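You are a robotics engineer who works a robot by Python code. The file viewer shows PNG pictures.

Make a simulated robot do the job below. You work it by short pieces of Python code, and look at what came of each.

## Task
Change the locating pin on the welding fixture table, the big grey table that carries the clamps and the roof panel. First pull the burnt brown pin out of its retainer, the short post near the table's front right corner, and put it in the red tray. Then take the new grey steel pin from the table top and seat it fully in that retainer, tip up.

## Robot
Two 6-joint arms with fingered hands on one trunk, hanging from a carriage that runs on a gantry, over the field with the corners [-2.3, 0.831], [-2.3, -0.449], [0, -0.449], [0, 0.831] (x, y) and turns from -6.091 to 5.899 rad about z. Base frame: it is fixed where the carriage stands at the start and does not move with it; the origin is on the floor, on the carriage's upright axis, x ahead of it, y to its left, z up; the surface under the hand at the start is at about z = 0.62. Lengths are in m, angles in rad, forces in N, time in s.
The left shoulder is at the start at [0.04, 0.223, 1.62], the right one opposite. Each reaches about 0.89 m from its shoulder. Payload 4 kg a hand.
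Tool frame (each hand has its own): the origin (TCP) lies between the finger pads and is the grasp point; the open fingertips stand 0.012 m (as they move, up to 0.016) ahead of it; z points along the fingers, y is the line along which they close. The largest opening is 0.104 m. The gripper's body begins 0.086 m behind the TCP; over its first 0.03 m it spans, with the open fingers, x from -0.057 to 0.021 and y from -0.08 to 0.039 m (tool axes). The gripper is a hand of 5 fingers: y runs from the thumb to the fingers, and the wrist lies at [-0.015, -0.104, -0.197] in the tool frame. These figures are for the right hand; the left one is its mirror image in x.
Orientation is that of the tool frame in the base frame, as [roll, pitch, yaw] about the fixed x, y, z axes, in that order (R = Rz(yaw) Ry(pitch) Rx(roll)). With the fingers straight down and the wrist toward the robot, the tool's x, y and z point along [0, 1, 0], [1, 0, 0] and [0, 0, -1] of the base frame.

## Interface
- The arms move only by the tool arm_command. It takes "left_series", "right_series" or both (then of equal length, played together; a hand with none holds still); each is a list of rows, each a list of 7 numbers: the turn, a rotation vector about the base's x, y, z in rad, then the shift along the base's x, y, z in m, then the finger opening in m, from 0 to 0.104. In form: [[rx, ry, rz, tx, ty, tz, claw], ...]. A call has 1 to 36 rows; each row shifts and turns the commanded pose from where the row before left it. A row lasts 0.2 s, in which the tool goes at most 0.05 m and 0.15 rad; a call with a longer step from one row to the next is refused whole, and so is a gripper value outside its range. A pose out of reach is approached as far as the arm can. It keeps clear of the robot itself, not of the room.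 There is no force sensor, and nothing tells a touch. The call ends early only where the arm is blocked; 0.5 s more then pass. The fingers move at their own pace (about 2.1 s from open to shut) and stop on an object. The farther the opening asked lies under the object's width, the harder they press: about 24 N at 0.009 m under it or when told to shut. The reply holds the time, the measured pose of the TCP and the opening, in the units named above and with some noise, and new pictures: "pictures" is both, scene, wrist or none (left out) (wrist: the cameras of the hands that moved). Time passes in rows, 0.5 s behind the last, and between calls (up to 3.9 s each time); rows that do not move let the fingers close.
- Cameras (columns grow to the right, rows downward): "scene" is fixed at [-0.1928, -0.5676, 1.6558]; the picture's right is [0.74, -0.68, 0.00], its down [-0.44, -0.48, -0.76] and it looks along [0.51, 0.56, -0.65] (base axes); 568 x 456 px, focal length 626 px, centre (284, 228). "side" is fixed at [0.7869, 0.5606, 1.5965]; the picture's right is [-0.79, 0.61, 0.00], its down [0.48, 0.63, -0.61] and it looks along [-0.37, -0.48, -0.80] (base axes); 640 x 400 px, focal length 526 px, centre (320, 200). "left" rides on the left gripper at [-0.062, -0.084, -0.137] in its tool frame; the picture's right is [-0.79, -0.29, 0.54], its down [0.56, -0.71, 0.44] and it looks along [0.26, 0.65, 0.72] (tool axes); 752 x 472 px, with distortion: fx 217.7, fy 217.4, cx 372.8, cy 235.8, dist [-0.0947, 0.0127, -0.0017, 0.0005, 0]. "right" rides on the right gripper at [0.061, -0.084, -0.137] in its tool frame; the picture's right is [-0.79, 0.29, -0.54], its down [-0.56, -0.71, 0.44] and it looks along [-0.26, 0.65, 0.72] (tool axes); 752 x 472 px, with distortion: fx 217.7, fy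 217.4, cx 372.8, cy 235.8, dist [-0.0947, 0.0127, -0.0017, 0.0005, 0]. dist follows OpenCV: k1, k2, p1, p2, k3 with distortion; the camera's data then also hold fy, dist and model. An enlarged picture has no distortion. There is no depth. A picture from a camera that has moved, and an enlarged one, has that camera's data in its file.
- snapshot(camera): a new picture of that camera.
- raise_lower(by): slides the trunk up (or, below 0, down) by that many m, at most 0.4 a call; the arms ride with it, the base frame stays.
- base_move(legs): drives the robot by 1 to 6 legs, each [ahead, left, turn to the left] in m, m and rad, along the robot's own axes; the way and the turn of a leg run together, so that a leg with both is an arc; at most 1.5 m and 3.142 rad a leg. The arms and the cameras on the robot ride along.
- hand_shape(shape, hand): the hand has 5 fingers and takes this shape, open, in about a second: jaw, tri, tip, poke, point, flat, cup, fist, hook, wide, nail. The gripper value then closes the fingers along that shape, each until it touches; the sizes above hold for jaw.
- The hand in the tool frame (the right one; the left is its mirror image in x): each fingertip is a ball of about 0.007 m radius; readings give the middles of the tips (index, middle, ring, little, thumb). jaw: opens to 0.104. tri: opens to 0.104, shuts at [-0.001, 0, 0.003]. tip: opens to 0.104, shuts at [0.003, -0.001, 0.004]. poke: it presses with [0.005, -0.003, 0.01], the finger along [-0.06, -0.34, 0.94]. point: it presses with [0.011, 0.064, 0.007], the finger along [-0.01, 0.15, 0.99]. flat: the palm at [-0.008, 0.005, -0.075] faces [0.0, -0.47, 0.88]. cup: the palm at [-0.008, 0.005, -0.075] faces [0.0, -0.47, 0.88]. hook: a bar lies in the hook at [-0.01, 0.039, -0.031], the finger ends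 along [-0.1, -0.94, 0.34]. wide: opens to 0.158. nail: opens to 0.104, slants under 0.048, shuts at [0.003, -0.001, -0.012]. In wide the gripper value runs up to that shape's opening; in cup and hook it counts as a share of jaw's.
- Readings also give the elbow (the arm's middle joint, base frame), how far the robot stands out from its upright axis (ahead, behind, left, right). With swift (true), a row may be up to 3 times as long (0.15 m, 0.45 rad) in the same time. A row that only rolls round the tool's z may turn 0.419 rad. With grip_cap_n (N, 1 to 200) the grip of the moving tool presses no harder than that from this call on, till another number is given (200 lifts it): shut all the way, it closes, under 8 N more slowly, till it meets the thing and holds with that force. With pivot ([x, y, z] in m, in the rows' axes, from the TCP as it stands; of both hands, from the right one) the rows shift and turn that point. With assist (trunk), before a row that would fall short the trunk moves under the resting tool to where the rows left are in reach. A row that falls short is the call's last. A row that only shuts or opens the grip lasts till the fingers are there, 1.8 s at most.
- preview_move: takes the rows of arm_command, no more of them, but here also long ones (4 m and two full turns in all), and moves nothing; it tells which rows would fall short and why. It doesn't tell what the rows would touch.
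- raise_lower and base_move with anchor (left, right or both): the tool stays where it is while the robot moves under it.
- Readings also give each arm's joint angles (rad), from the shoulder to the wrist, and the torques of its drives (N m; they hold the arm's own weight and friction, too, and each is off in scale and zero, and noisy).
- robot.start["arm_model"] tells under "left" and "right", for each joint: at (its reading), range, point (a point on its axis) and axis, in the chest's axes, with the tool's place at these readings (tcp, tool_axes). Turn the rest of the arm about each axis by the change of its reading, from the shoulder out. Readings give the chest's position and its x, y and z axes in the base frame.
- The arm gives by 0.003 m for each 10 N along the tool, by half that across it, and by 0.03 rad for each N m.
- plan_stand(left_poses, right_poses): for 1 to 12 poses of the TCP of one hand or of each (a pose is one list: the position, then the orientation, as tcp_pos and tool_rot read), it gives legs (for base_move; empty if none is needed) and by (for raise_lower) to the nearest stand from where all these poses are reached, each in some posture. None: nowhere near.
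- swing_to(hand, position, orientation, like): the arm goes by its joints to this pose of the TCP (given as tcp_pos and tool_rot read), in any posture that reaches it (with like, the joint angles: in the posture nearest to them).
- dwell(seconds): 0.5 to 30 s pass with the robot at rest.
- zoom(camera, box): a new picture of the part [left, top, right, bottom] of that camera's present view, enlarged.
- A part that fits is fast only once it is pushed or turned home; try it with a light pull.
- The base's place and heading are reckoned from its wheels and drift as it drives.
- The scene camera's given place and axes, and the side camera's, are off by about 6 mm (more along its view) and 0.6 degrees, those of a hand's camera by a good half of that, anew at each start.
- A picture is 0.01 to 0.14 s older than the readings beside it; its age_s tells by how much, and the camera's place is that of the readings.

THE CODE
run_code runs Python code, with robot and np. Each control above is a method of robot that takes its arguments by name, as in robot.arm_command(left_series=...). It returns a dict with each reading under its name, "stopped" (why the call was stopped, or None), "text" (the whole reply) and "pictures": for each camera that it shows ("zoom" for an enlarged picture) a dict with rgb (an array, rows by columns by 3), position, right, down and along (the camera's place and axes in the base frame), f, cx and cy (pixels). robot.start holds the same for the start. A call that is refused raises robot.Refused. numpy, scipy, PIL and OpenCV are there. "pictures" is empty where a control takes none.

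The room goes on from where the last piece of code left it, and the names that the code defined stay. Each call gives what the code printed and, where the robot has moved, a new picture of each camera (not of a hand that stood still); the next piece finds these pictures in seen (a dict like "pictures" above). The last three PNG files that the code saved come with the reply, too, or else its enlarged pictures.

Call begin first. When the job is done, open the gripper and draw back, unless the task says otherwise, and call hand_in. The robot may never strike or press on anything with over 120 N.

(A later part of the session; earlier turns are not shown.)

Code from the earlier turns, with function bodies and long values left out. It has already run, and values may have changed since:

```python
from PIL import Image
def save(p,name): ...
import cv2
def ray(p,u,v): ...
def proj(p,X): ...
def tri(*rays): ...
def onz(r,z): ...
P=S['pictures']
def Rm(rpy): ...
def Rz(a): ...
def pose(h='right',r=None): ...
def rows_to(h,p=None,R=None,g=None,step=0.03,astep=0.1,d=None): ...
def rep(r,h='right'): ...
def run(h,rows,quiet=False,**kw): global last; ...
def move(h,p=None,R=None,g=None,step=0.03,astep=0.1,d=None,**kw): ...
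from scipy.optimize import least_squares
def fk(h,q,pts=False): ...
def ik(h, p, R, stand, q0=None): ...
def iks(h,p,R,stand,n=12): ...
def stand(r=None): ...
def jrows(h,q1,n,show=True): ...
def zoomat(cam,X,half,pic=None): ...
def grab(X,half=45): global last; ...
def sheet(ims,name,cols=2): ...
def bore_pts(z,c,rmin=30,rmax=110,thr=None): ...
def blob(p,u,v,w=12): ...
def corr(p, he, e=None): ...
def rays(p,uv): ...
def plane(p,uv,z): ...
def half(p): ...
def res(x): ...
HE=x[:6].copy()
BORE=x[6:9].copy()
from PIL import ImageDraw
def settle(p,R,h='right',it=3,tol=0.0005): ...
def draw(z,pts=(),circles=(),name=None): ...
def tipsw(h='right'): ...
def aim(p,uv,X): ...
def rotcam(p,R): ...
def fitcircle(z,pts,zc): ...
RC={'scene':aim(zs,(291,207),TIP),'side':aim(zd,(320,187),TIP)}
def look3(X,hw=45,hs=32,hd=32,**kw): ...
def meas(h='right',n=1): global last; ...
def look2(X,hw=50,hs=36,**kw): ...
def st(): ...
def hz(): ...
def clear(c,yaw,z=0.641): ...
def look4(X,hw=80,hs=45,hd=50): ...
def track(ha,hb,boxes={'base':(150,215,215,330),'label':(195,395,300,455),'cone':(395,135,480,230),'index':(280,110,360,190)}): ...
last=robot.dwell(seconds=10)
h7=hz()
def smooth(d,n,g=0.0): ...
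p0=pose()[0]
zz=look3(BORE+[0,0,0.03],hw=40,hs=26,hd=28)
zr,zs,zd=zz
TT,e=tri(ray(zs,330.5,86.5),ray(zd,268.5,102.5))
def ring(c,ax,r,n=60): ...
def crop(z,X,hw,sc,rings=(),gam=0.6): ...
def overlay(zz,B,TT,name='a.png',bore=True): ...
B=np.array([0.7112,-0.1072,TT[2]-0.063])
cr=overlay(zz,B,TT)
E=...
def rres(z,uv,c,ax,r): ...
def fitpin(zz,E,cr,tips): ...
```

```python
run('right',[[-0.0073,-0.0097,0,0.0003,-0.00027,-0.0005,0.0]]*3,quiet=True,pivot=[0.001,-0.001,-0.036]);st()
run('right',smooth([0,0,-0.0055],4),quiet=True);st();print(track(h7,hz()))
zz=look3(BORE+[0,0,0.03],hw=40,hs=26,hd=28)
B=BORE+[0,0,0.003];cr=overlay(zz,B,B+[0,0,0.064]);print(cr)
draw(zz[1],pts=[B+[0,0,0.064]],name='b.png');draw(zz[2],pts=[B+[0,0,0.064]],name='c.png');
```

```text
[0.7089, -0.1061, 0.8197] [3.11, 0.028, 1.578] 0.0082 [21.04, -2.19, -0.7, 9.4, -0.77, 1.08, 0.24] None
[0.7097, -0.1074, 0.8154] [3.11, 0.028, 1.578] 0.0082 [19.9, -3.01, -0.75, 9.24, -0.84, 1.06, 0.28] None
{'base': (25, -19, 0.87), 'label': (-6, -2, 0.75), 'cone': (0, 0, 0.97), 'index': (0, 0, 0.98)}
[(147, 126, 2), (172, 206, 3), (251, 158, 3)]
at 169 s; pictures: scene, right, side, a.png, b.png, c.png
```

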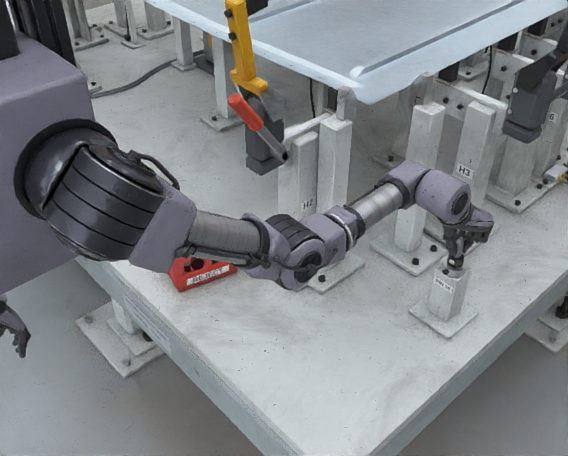

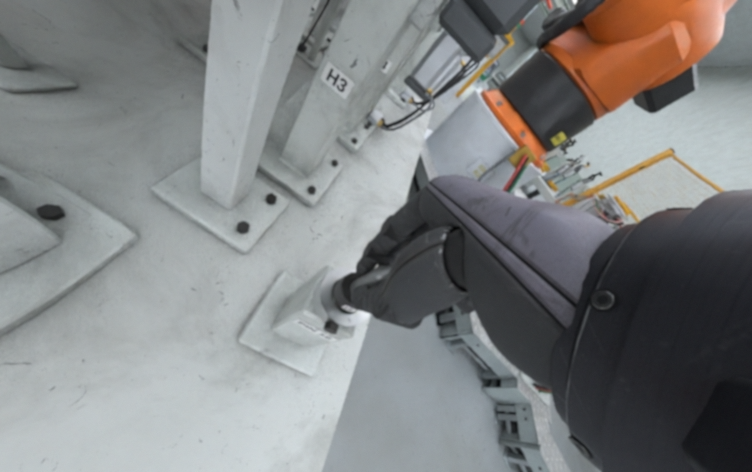

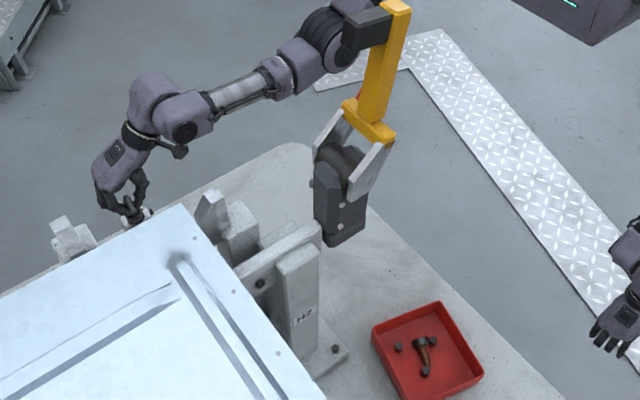

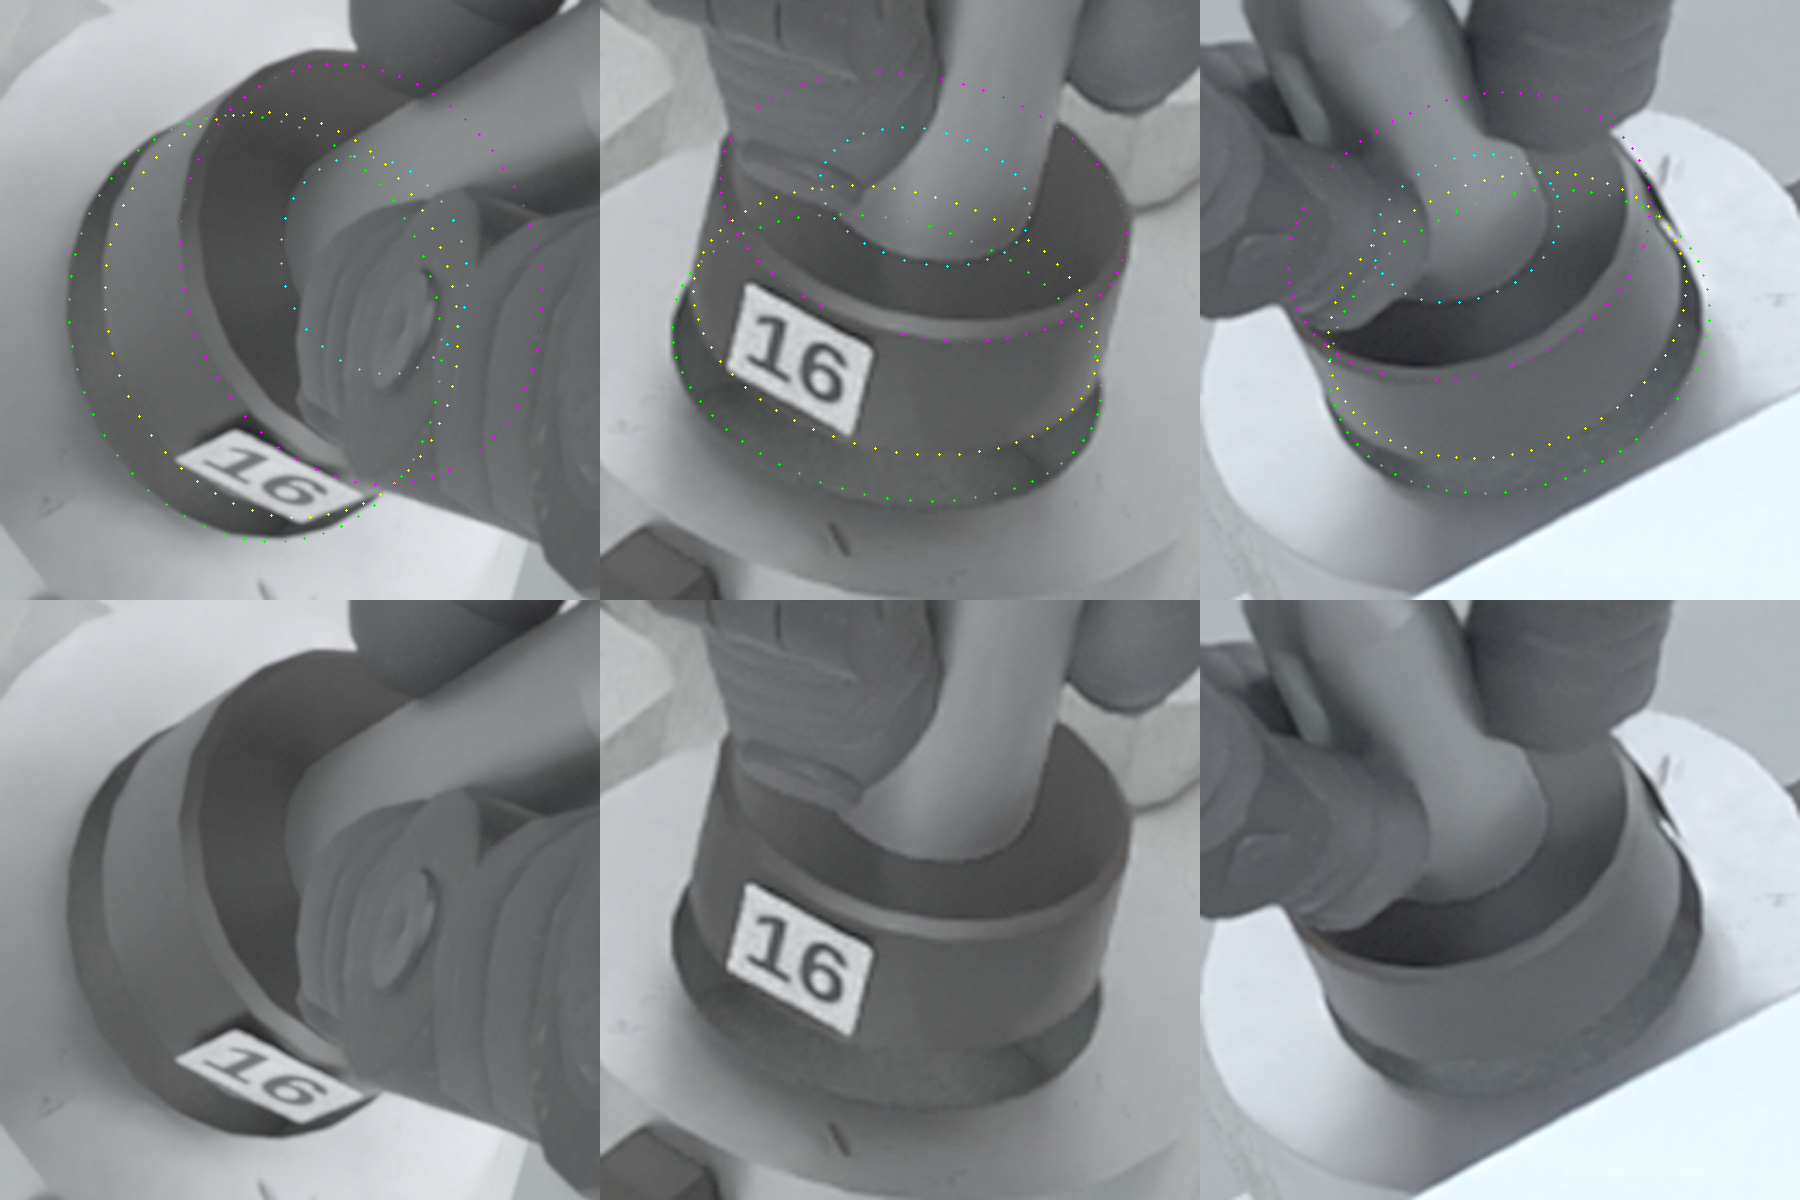

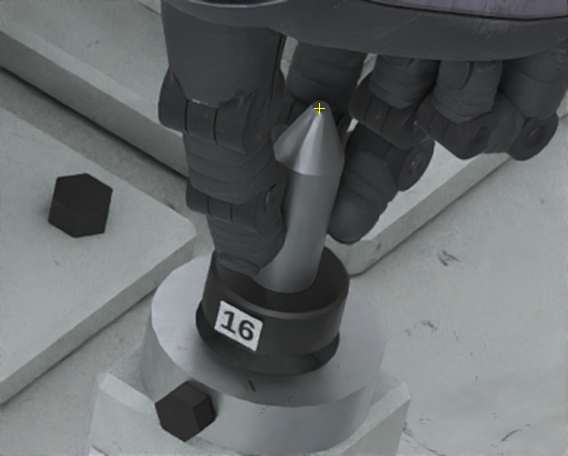

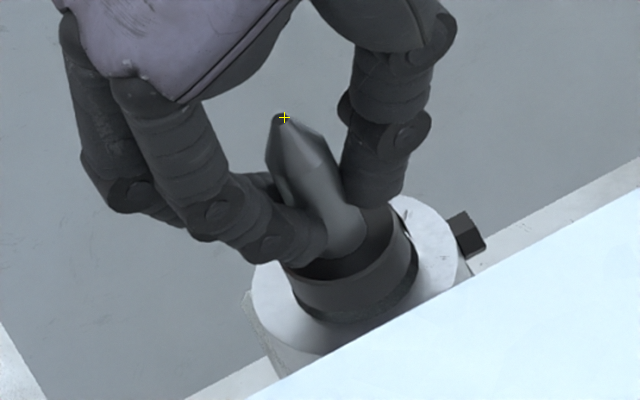

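```python
hb=hz()
bx={'shaft':(240,215,330,290),'chamfer':(180,230,235,350),'cone':(395,135,480,230),'index':(280,110,360,190)}
for i in range(5):
    run('right',[[0,0,0,0,0,-0.001,0.0]]*2,quiet=True);st();t=track(hb,hz(),bx);print(t)
    if max(abs(t['shaft'][0]),abs(t['shaft'][1]))>8: break
zz=look3(BORE+[0,0,0.02],hw=40,hs=26,hd=28)
```

```text
[0.7085, -0.1058, 0.8131] [3.11, 0.028, 1.578] 0.0082 [20.72, -3.04, -0.74, 9.6, -0.85, 1.09, 0.28] None
{'shaft': (0, 0, 1.0), 'chamfer': (0, 0, 1.0), 'cone': (0, 0, 1.0), 'index': (0, 0, 1.0)}
[0.7094, -0.1048, 0.8109] [3.11, 0.028, 1.578] 0.0058 [20.38, -2.8, -0.73, 9.08, -0.85, 0.96, 0.24] None
{'shaft': (-4, 5, 0.98), 'chamfer': (1, 1, 0.99), 'cone': (-3, 5, 0.95), 'index': (0, -1, 0.97)}
[0.7085, -0.1056, 0.8088] [3.11, 0.028, 1.578] 0.0059 [18.15, -2.92, -0.65, 7.7, -0.78, 0.72, 0.26] None
{'shaft': (-2, 6, 0.97), 'chamfer': (2, 1, 0.99), 'cone': (-4, 8, 0.94), 'index': (0, 1, 0.96)}
[0.7107, -0.1061, 0.8095] [3.108, 0.028, 1.578] 0.0059 [17.38, -2.95, -0.71, 6.88, -0.66, 0.69, 0.23] None
{'shaft': (-2, 7, 0.97), 'chamfer': (3, 2, 0.99), 'cone': (-2, 7, 0.94), 'index': (0, 2, 0.96)}
[0.7105, -0.106, 0.8086] [3.107, 0.027, 1.577] 0.0082 [16.04, -2.06, -0.77, 6.91, -0.75, 0.63, 0.23] None
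{'shaft': (-1, 11, 0.97), 'chamfer': (6, 1, 0.99), 'cone': (-2, 8, 0.94), 'index': (0, 3, 0.95)}
at 172 s; pictures: scene, right, side, a.png, b.png, c.png
```

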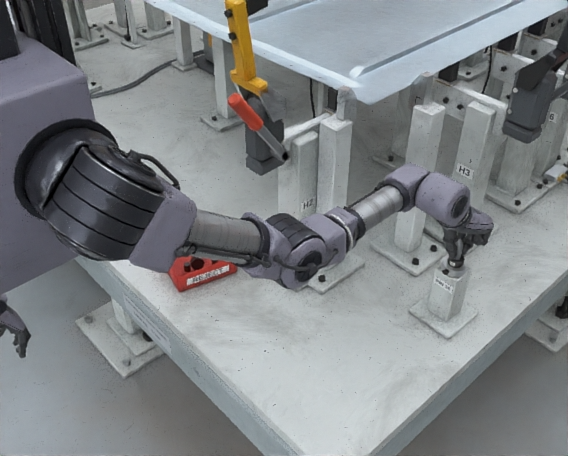

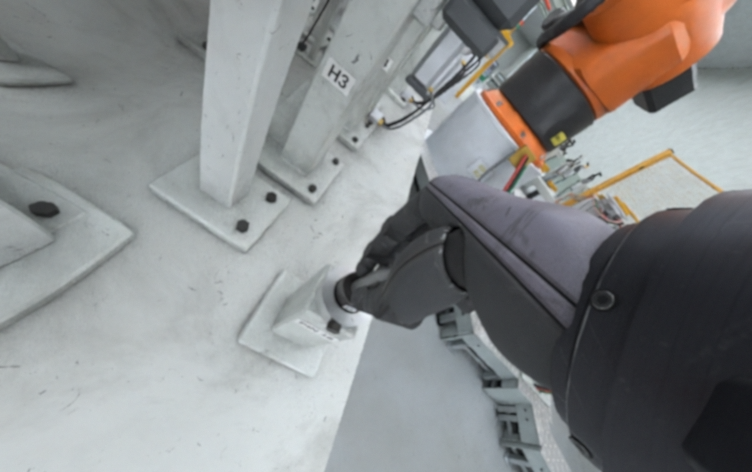

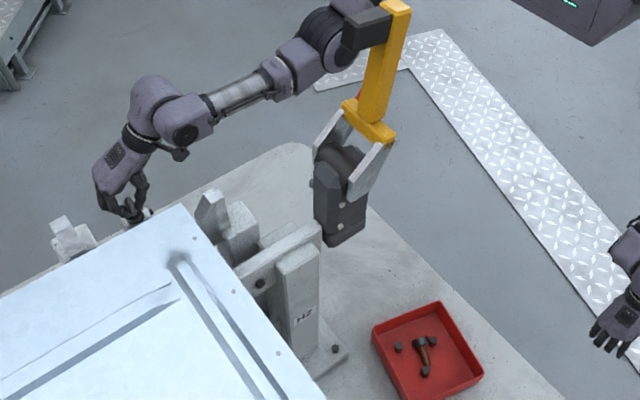

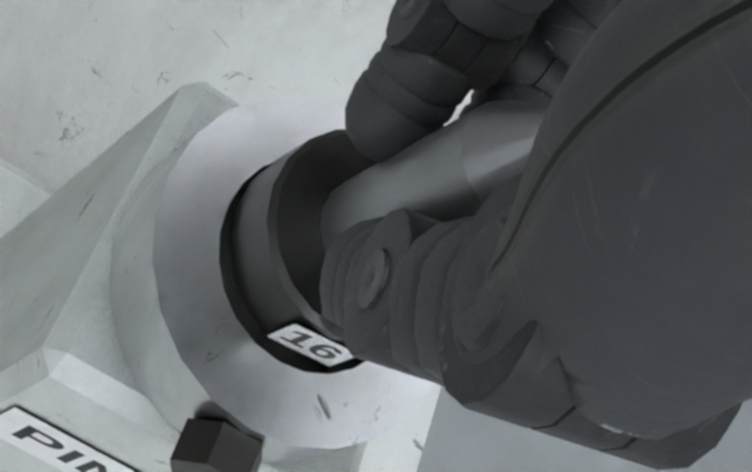

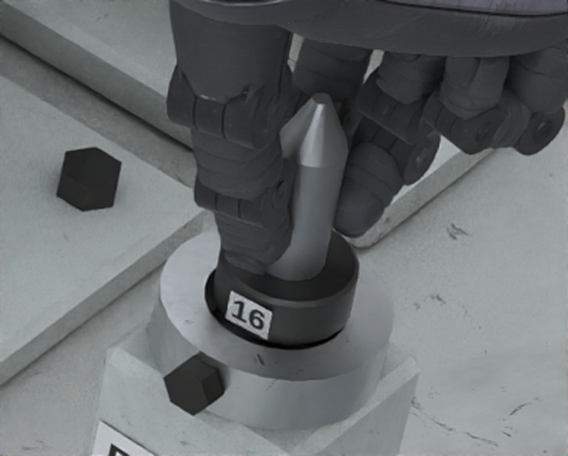

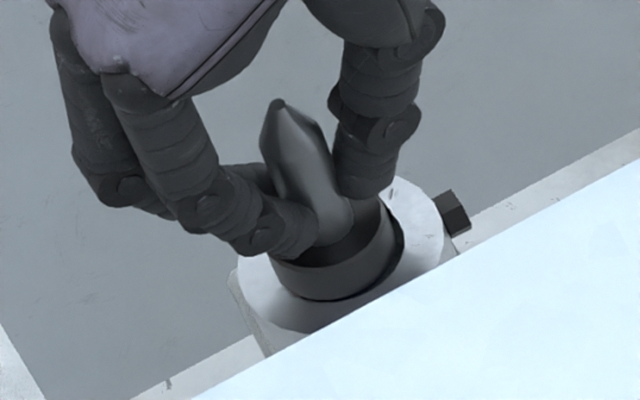

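```python
B=BORE+[0.001,0,-0.0005];cr=overlay(zz,B,B+[0,0,0.064],name='b.png');print(cr, tri(ray(zz[1],321,98),ray(zz[2],278,103)))
run('right',[[0,0,0,0,0,0.0012,0.0]]*5,quiet=True);st();print(track(hb,hz(),bx))
zr=corr(robot.zoom(camera='right',box=[305,245,425,320])['pictures']['zoom'],HE)
zs=rotcam(zoomat('scene',BORE+[0,0,0.025],26,rotcam(P['scene'],RC['scene'])),RC['scene'])
zd=rotcam(zoomat('side',BORE+[0,0,0.025],28,rotcam(P['side'],RC['side'])),RC['side'])
zz=(zr,zs,zd)
B=BORE+[0,0,0.0015];cr=overlay(zz,B,B+[0,0,0.064]);print(cr)
sheet([draw(zz[1],pts=[B+[0,0,0.064]])[:400],draw(zz[2],pts=[B+[0,0,0.064]])[:,:568]],'c.png');
```

```text
[(171, 108, 2), (180, 188, 3), (237, 146, 3)] (array([ 0.7099, -0.108 ,  0.8386]), [0.0003, 0.0003])
[0.7095, -0.1057, 0.8095] [3.111, 0.028, 1.576] 0.0068 [20.96, -2.38, -0.78, 9.38, -0.74, 1.08, 0.23] None
{'shaft': (-1, 5, 0.97), 'chamfer': (5, -5, 0.99), 'cone': (-6, 8, 0.93), 'index': (1, -3, 0.95)}
[(150, 139, 2), (179, 193, 3), (245, 147, 3)]
at 174 s; pictures: scene, side, b.png, a.png, c.png
```

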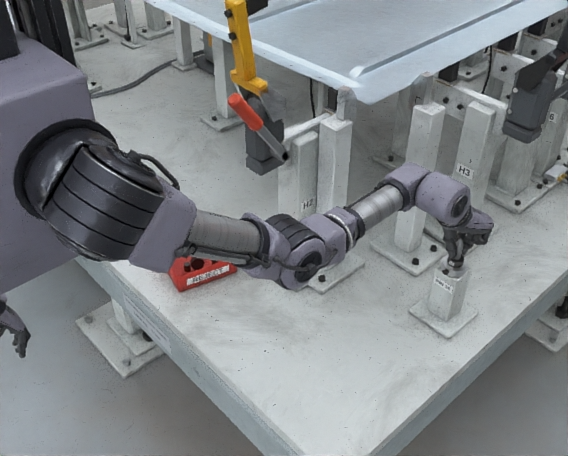

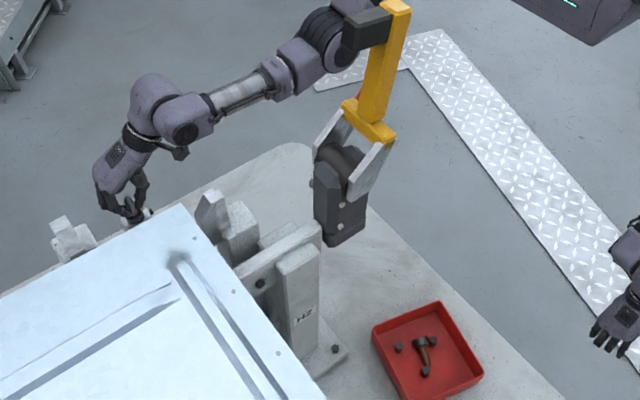

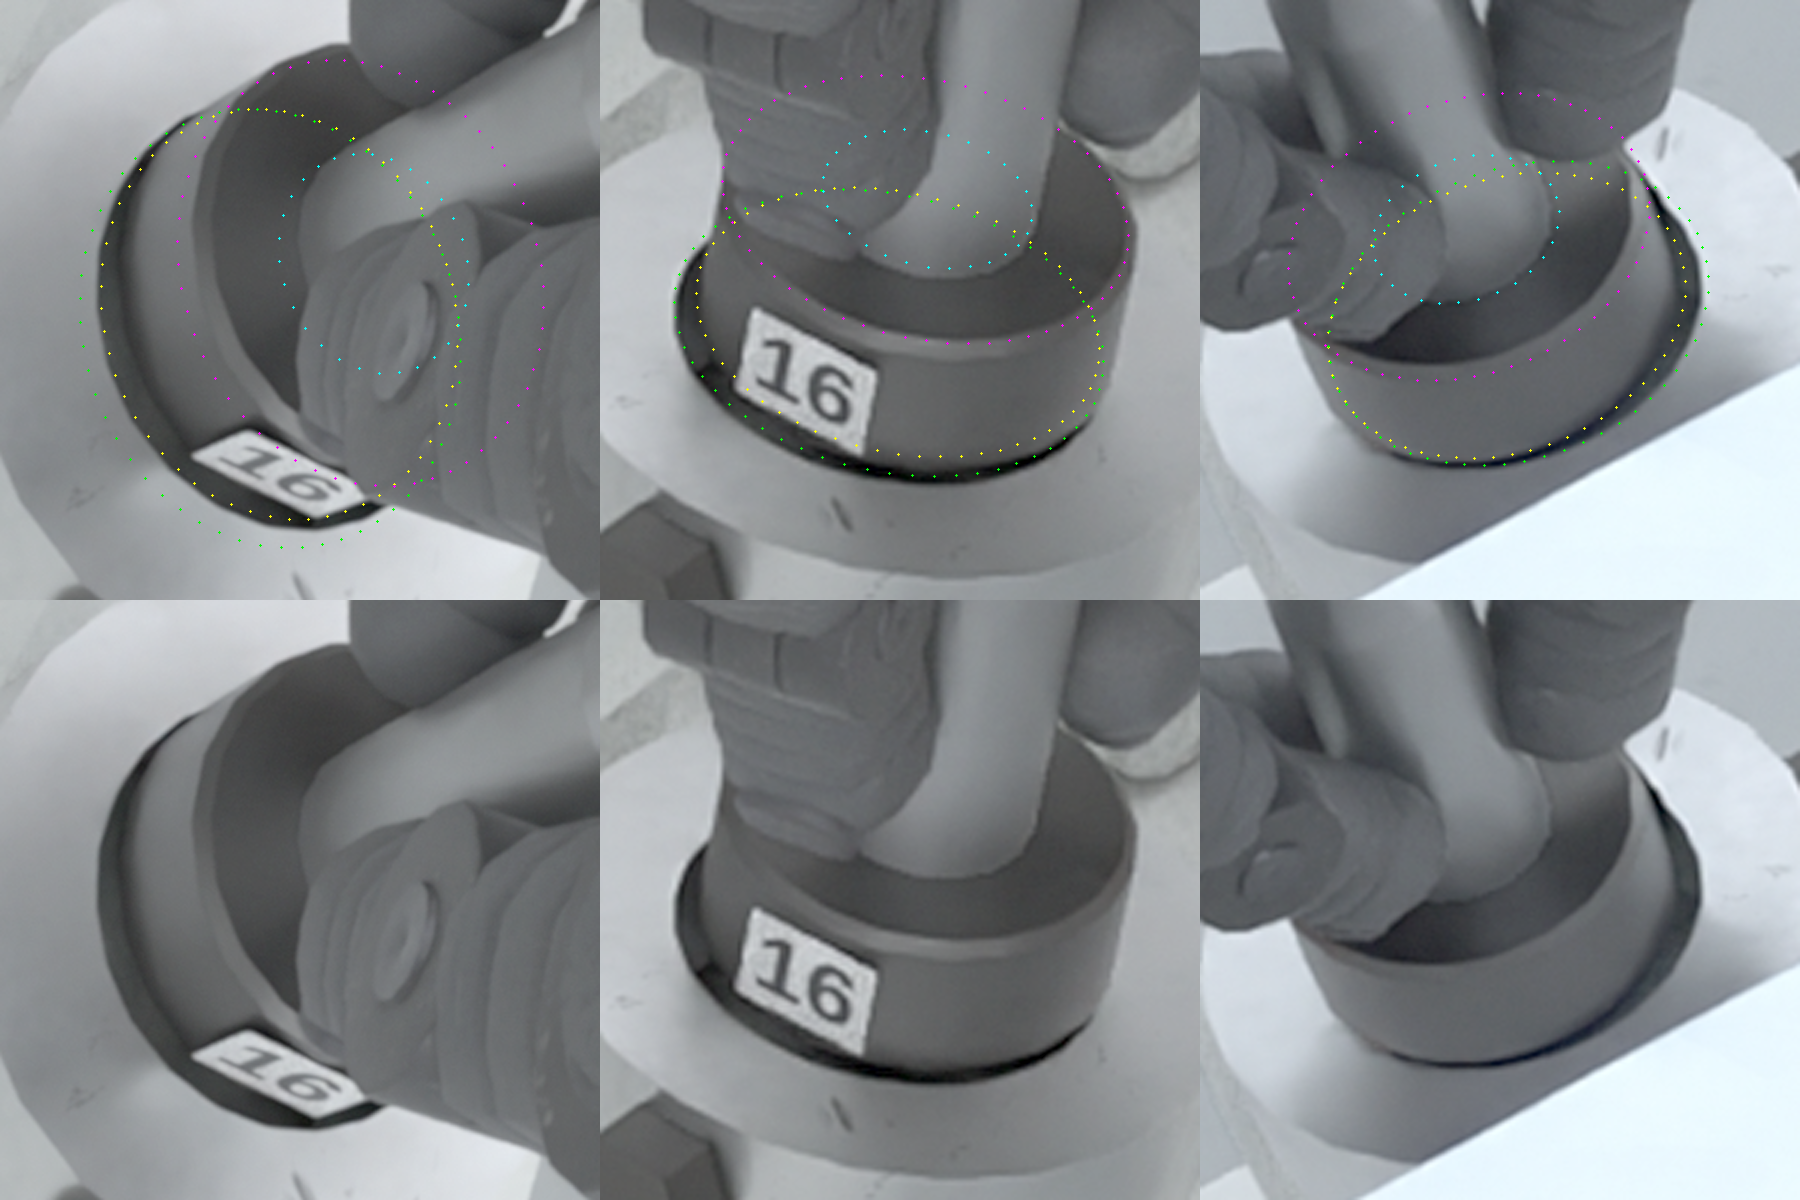

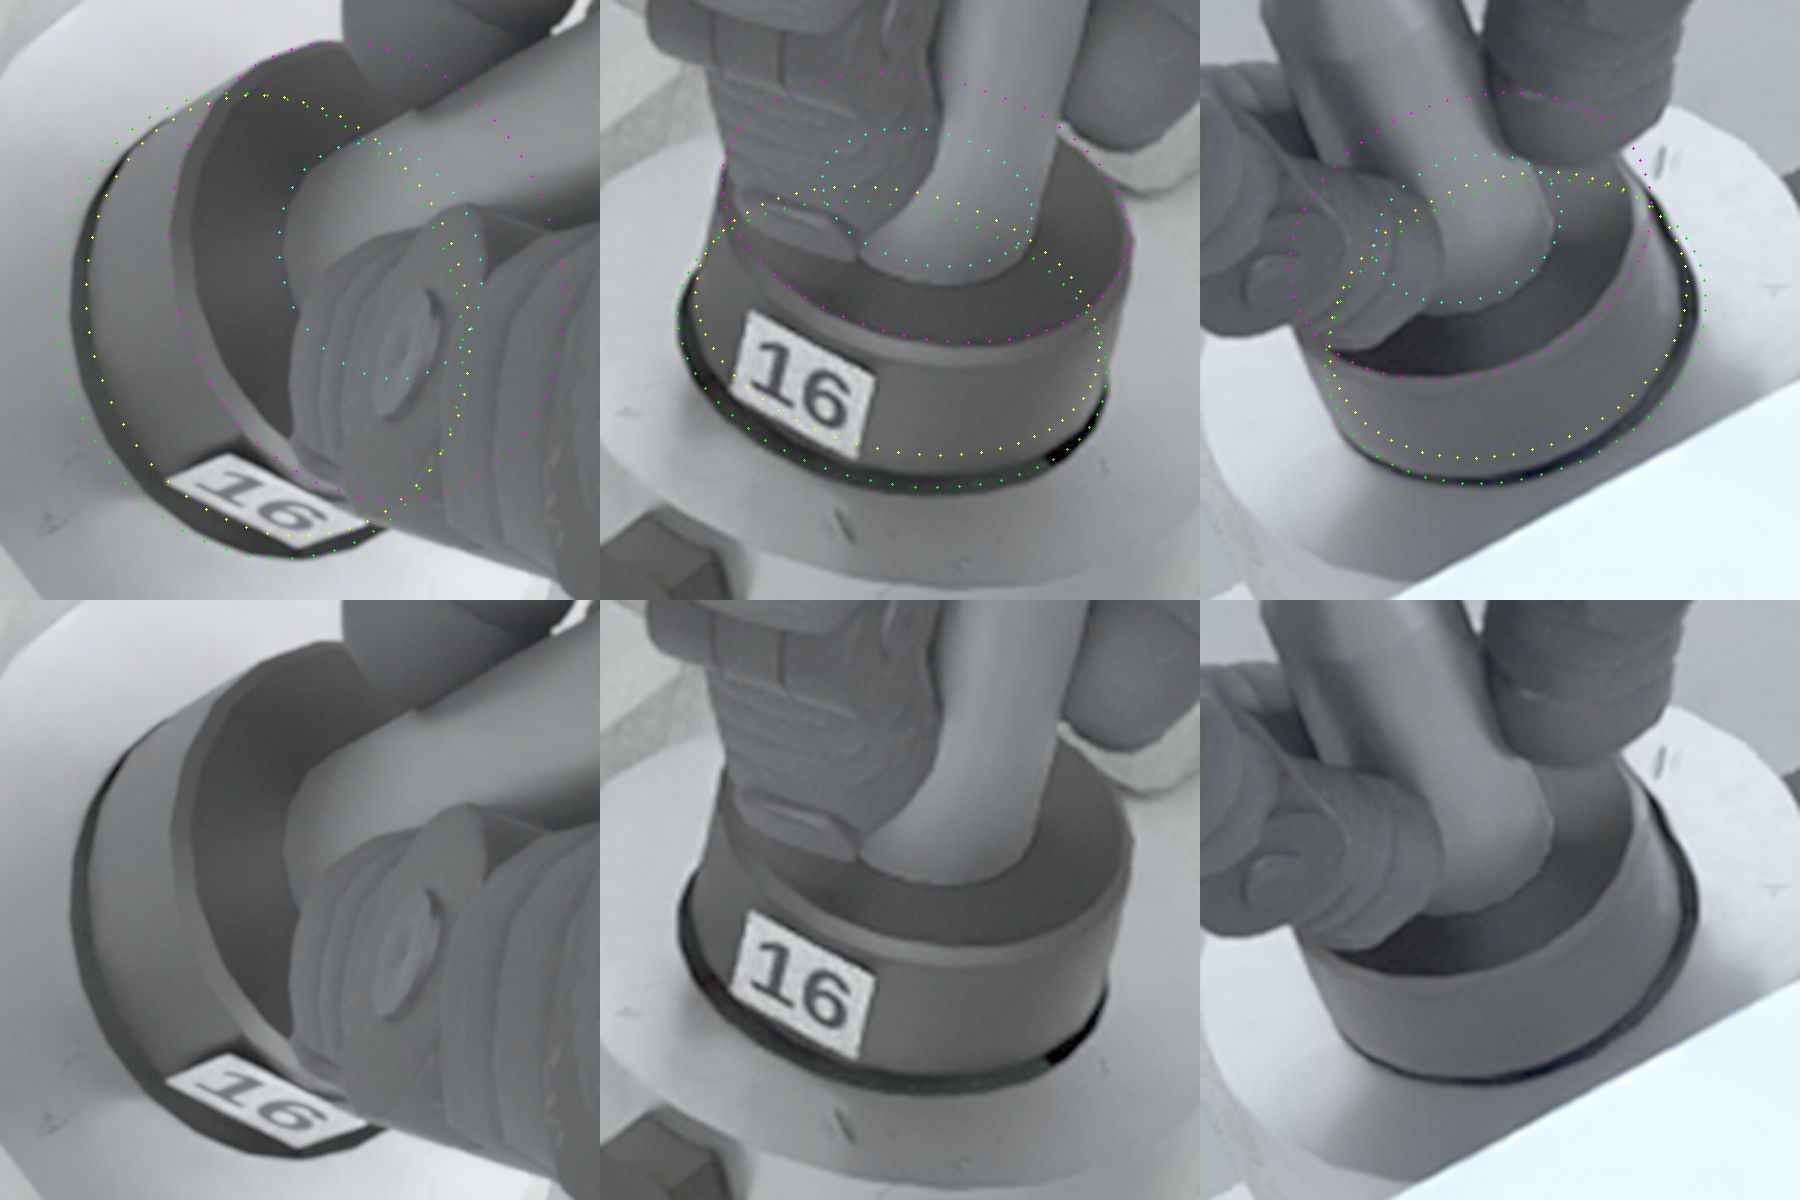

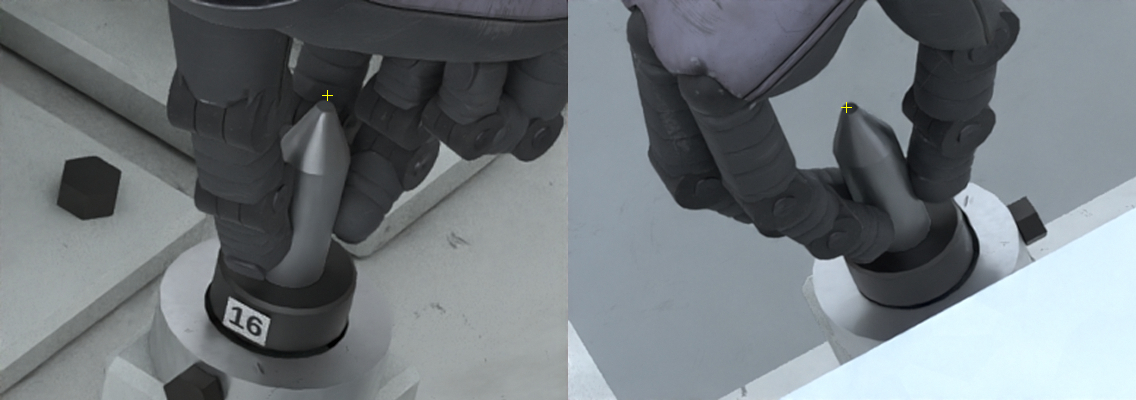

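```python
E=[dict(bore=[(71,310),(78,235),(100,180),(122,153),(82,385),(112,460),(160,512),(220,545),(290,558),(350,548)],bot=[(89,290),(97,225),(118,172),(96,360),(122,425),(160,472)],top=[(170,240),(180,165),(210,100),(178,310),(205,385),(243,438)]),
dict(bore=[(680,325),(692,375),(740,428),(820,472),(920,492),(1010,484),(1075,450),(1106,400)],bot=[(695,300),(702,350),(880,468),(940,474),(1000,470),(1050,452),(1090,420)],top=[(1132,265),(1108,320),(1045,355),(975,366),(890,353),(815,326),(760,290)]),
dict(bore=[(1370,455),(1420,477),(1490,486),(1560,471),(1630,435),(1680,372),(1698,310),(1680,235)],bot=[(1400,466),(1470,477),(1550,463),(1620,425),(1665,370),(1683,305)],top=[(1320,355),(1380,384),(1440,390),(1510,380),(1580,343),(1630,280),(1645,210)])]
xf=fitpin(zz,E,cr,[None,(325,104.5),(851-568,107)])
```

```text
B-BORE [0.0009 0.0001 0.0001] tilt [-0.0355 -0.0092] L,r [0.0645 0.0158] sh [-5.3647 -0.7956 -0.6619 -1.7595  1.402  -0.6539] sd [0.0002 0.0001 0.0002 0.0058 0.0053] chi 32.298786718519686 77
at 174 s; pictures: none, as the robot has not moved
```

```python
def three():
    zr=corr(robot.zoom(camera='right',box=[305,245,425,320])['pictures']['zoom'],HE)
    zs=rotcam(zoomat('scene',BORE+[0,0,0.025],26,rotcam(P['scene'],RC['scene'])),RC['scene'])
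    zd=rotcam(zoomat('side',BORE+[0,0,0.025],28,rotcam(P['side'],RC['side'])),RC['side'])
    return zr,zs,zd
def show(dz):
    global zz,cr
    zz=three();B=BORE+[0,0,dz];cr=overlay(zz,B,B+[0,0,0.064]);print(cr)
    sheet([draw(zz[1],pts=[B+[0,0,0.064]])[:400],draw(zz[2],pts=[B+[0,0,0.064]])[:,:568]],'c.png')
run('right',[[0,0,0,0,0,0.001,0.0]]+[[-0.002,0.011,0,-0.0004,0,0,0.0]]*3,quiet=True,pivot=[0.002,-0.002,-0.034]);st()
show(0.001)
```

```text
[0.7079, -0.1071, 0.8114] [-3.137, 0.031, 1.577] 0.0067 [21.02, -2.47, -0.73, 9.56, -0.9, 1.04, 0.33] None
[(155, 142, 2), (179, 194, 3), (246, 148, 3)]
at 175 s; pictures: scene, side, a.png, c.png
```

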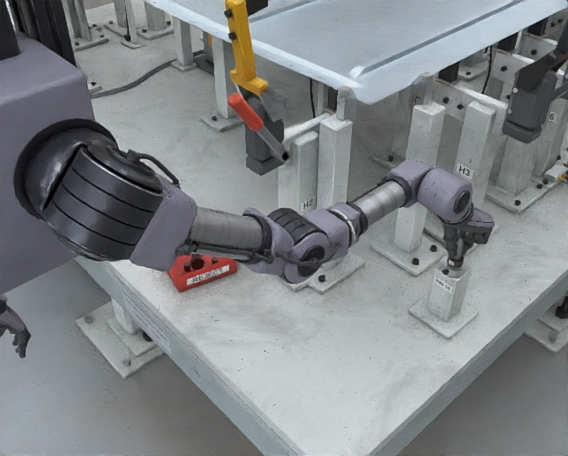

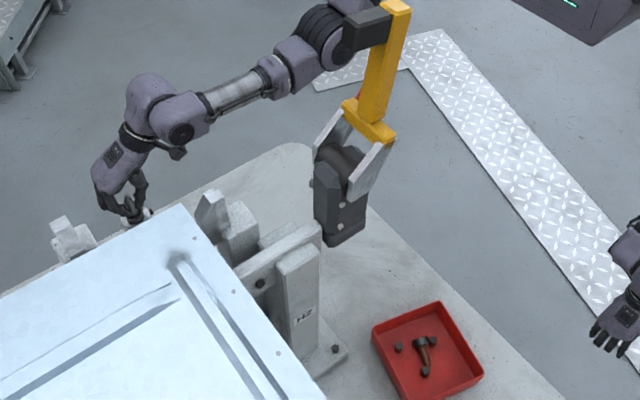

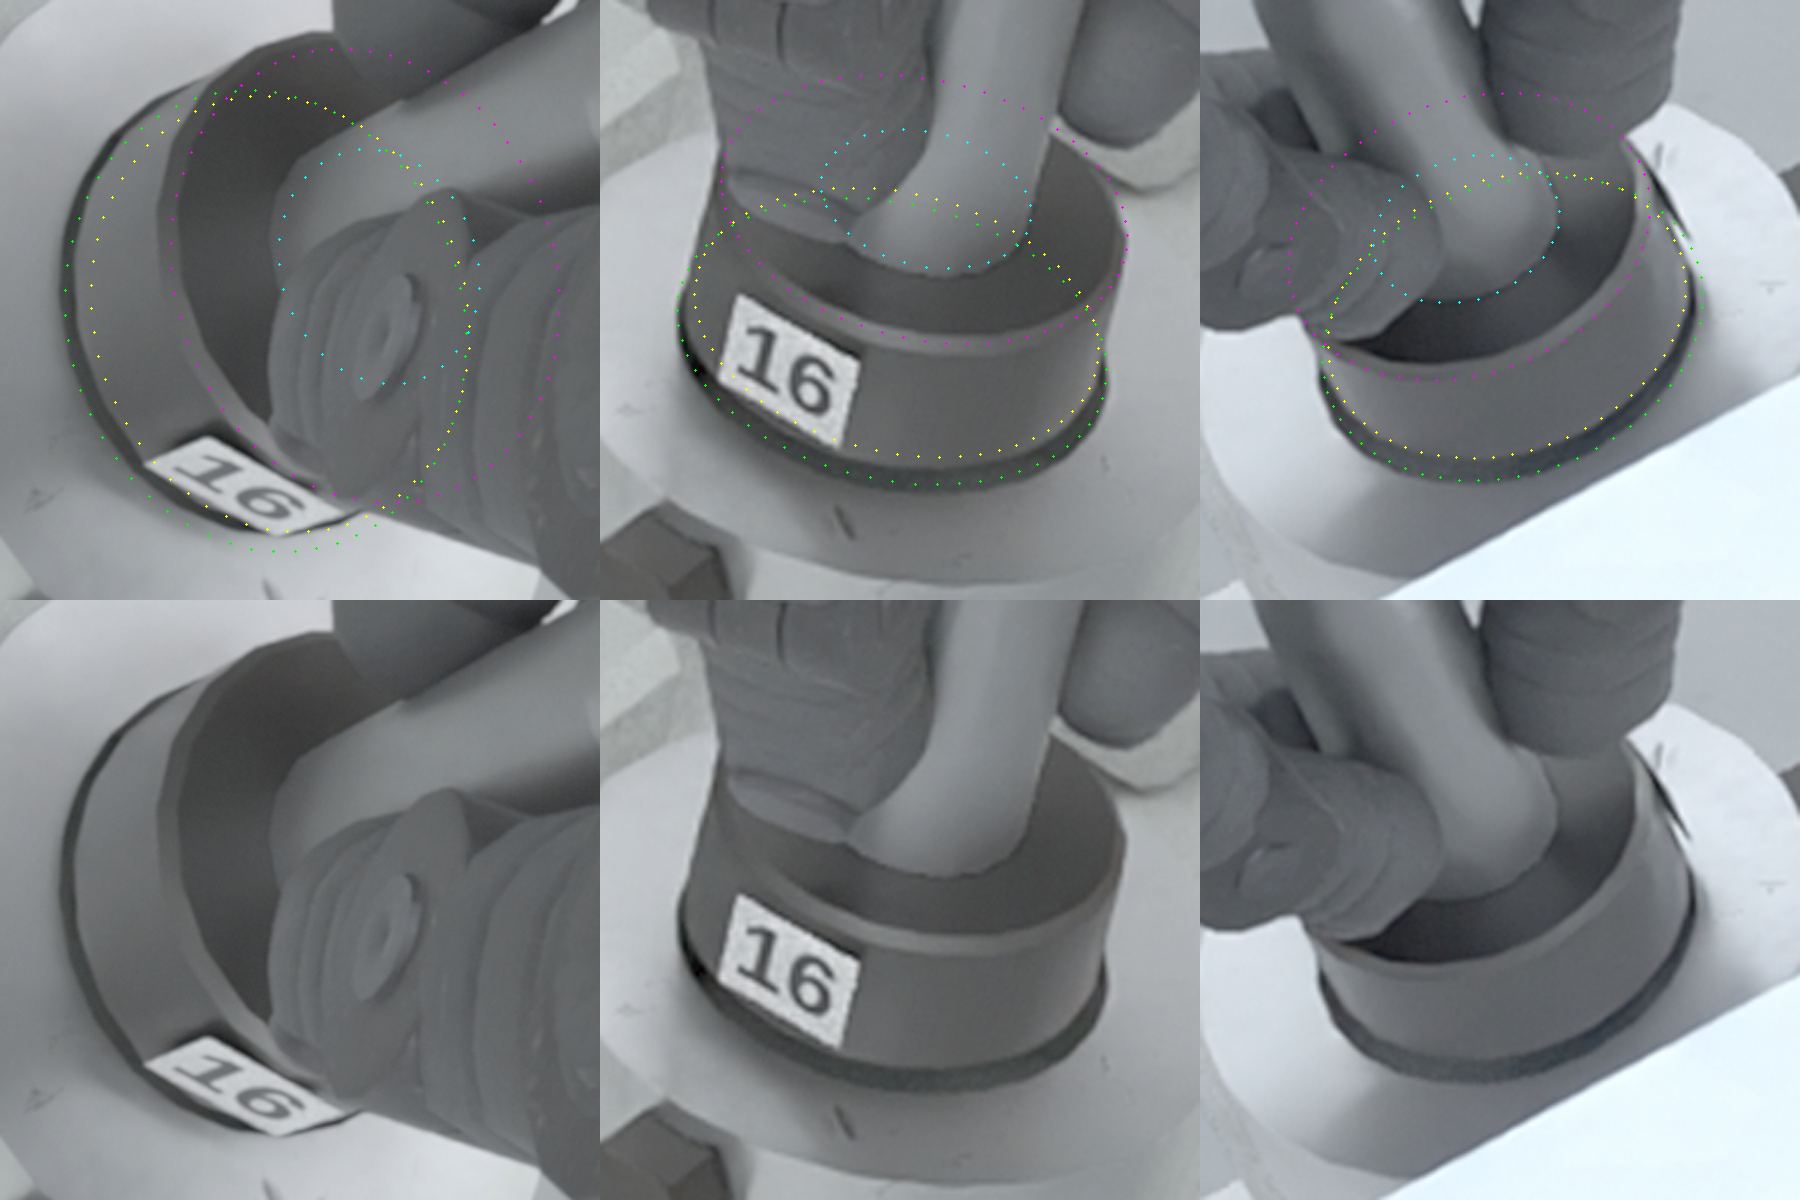

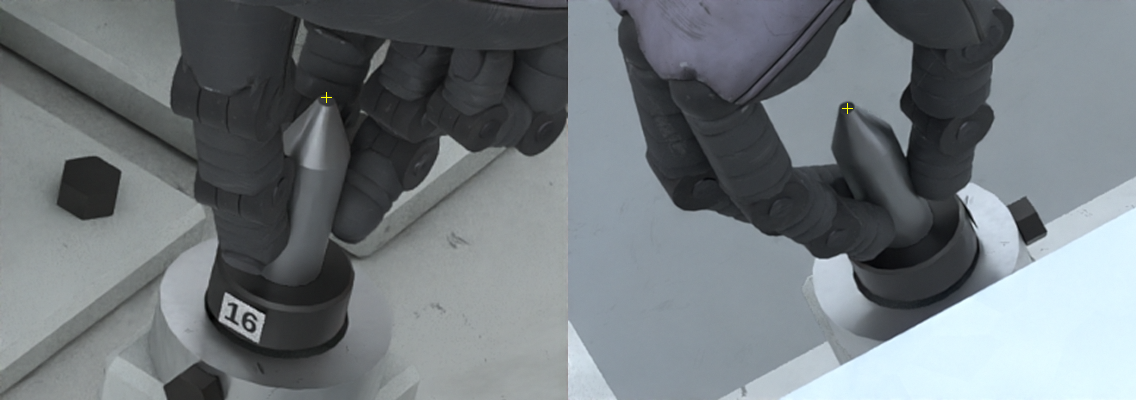

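```python
hb=hz();n=0
for i in range(8):
    run('right',[[0,0,0,0,0,-0.00075,0.0]]*2,quiet=True);st();n+=1
    tq=last['right_joint torques']
    if tq[0]<18.7 and tq[3]<8.3: break
print(n,track(hb,hz(),bx))
show(0.001-0.0015*n)
```

```text
[0.7088, -0.1063, 0.8095] [-3.138, 0.031, 1.577] 0.0067 [20.86, -2.46, -0.74, 9.74, -0.73, 0.87, 0.24] None
[0.7085, -0.1056, 0.8079] [-3.138, 0.031, 1.577] 0.0067 [20.63, -3.19, -0.79, 9.46, -0.9, 1.02, 0.31] None
[0.7086, -0.1052, 0.8069] [-3.138, 0.031, 1.577] 0.0075 [21.12, -2.7, -0.67, 9.24, -0.79, 0.93, 0.27] None
[0.7082, -0.1057, 0.8058] [-3.138, 0.031, 1.577] 0.0076 [21.02, -2.75, -0.74, 9.25, -0.79, 0.89, 0.28] None
[0.7092, -0.1064, 0.8028] [-3.138, 0.031, 1.577] 0.0076 [21.01, -3.18, -0.73, 9.05, -0.82, 0.88, 0.28] None
[0.7096, -0.1064, 0.8025] [-3.138, 0.031, 1.577] 0.0076 [20.22, -2.83, -0.68, 9.07, -0.84, 0.97, 0.29] None
[0.7088, -0.1074, 0.8003] [-3.138, 0.031, 1.577] 0.0076 [20.47, -2.87, -0.63, 9.22, -0.81, 0.93, 0.27] None
[0.7104, -0.1062, 0.7984] [-3.138, 0.031, 1.577] 0.0076 [21.02, -2.83, -0.73, 9.28, -0.81, 0.91, 0.27] None
8 {'shaft': (4, -1, 0.99), 'chamfer': (-20, 11, 0.82), 'cone': (0, -1, 0.99), 'index': (0, -1, 0.98)}
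[(139, 141, 2), (170, 232, 3), (258, 174, 3)]
at 181 s; pictures: scene, right, side, a.png, c.png
```

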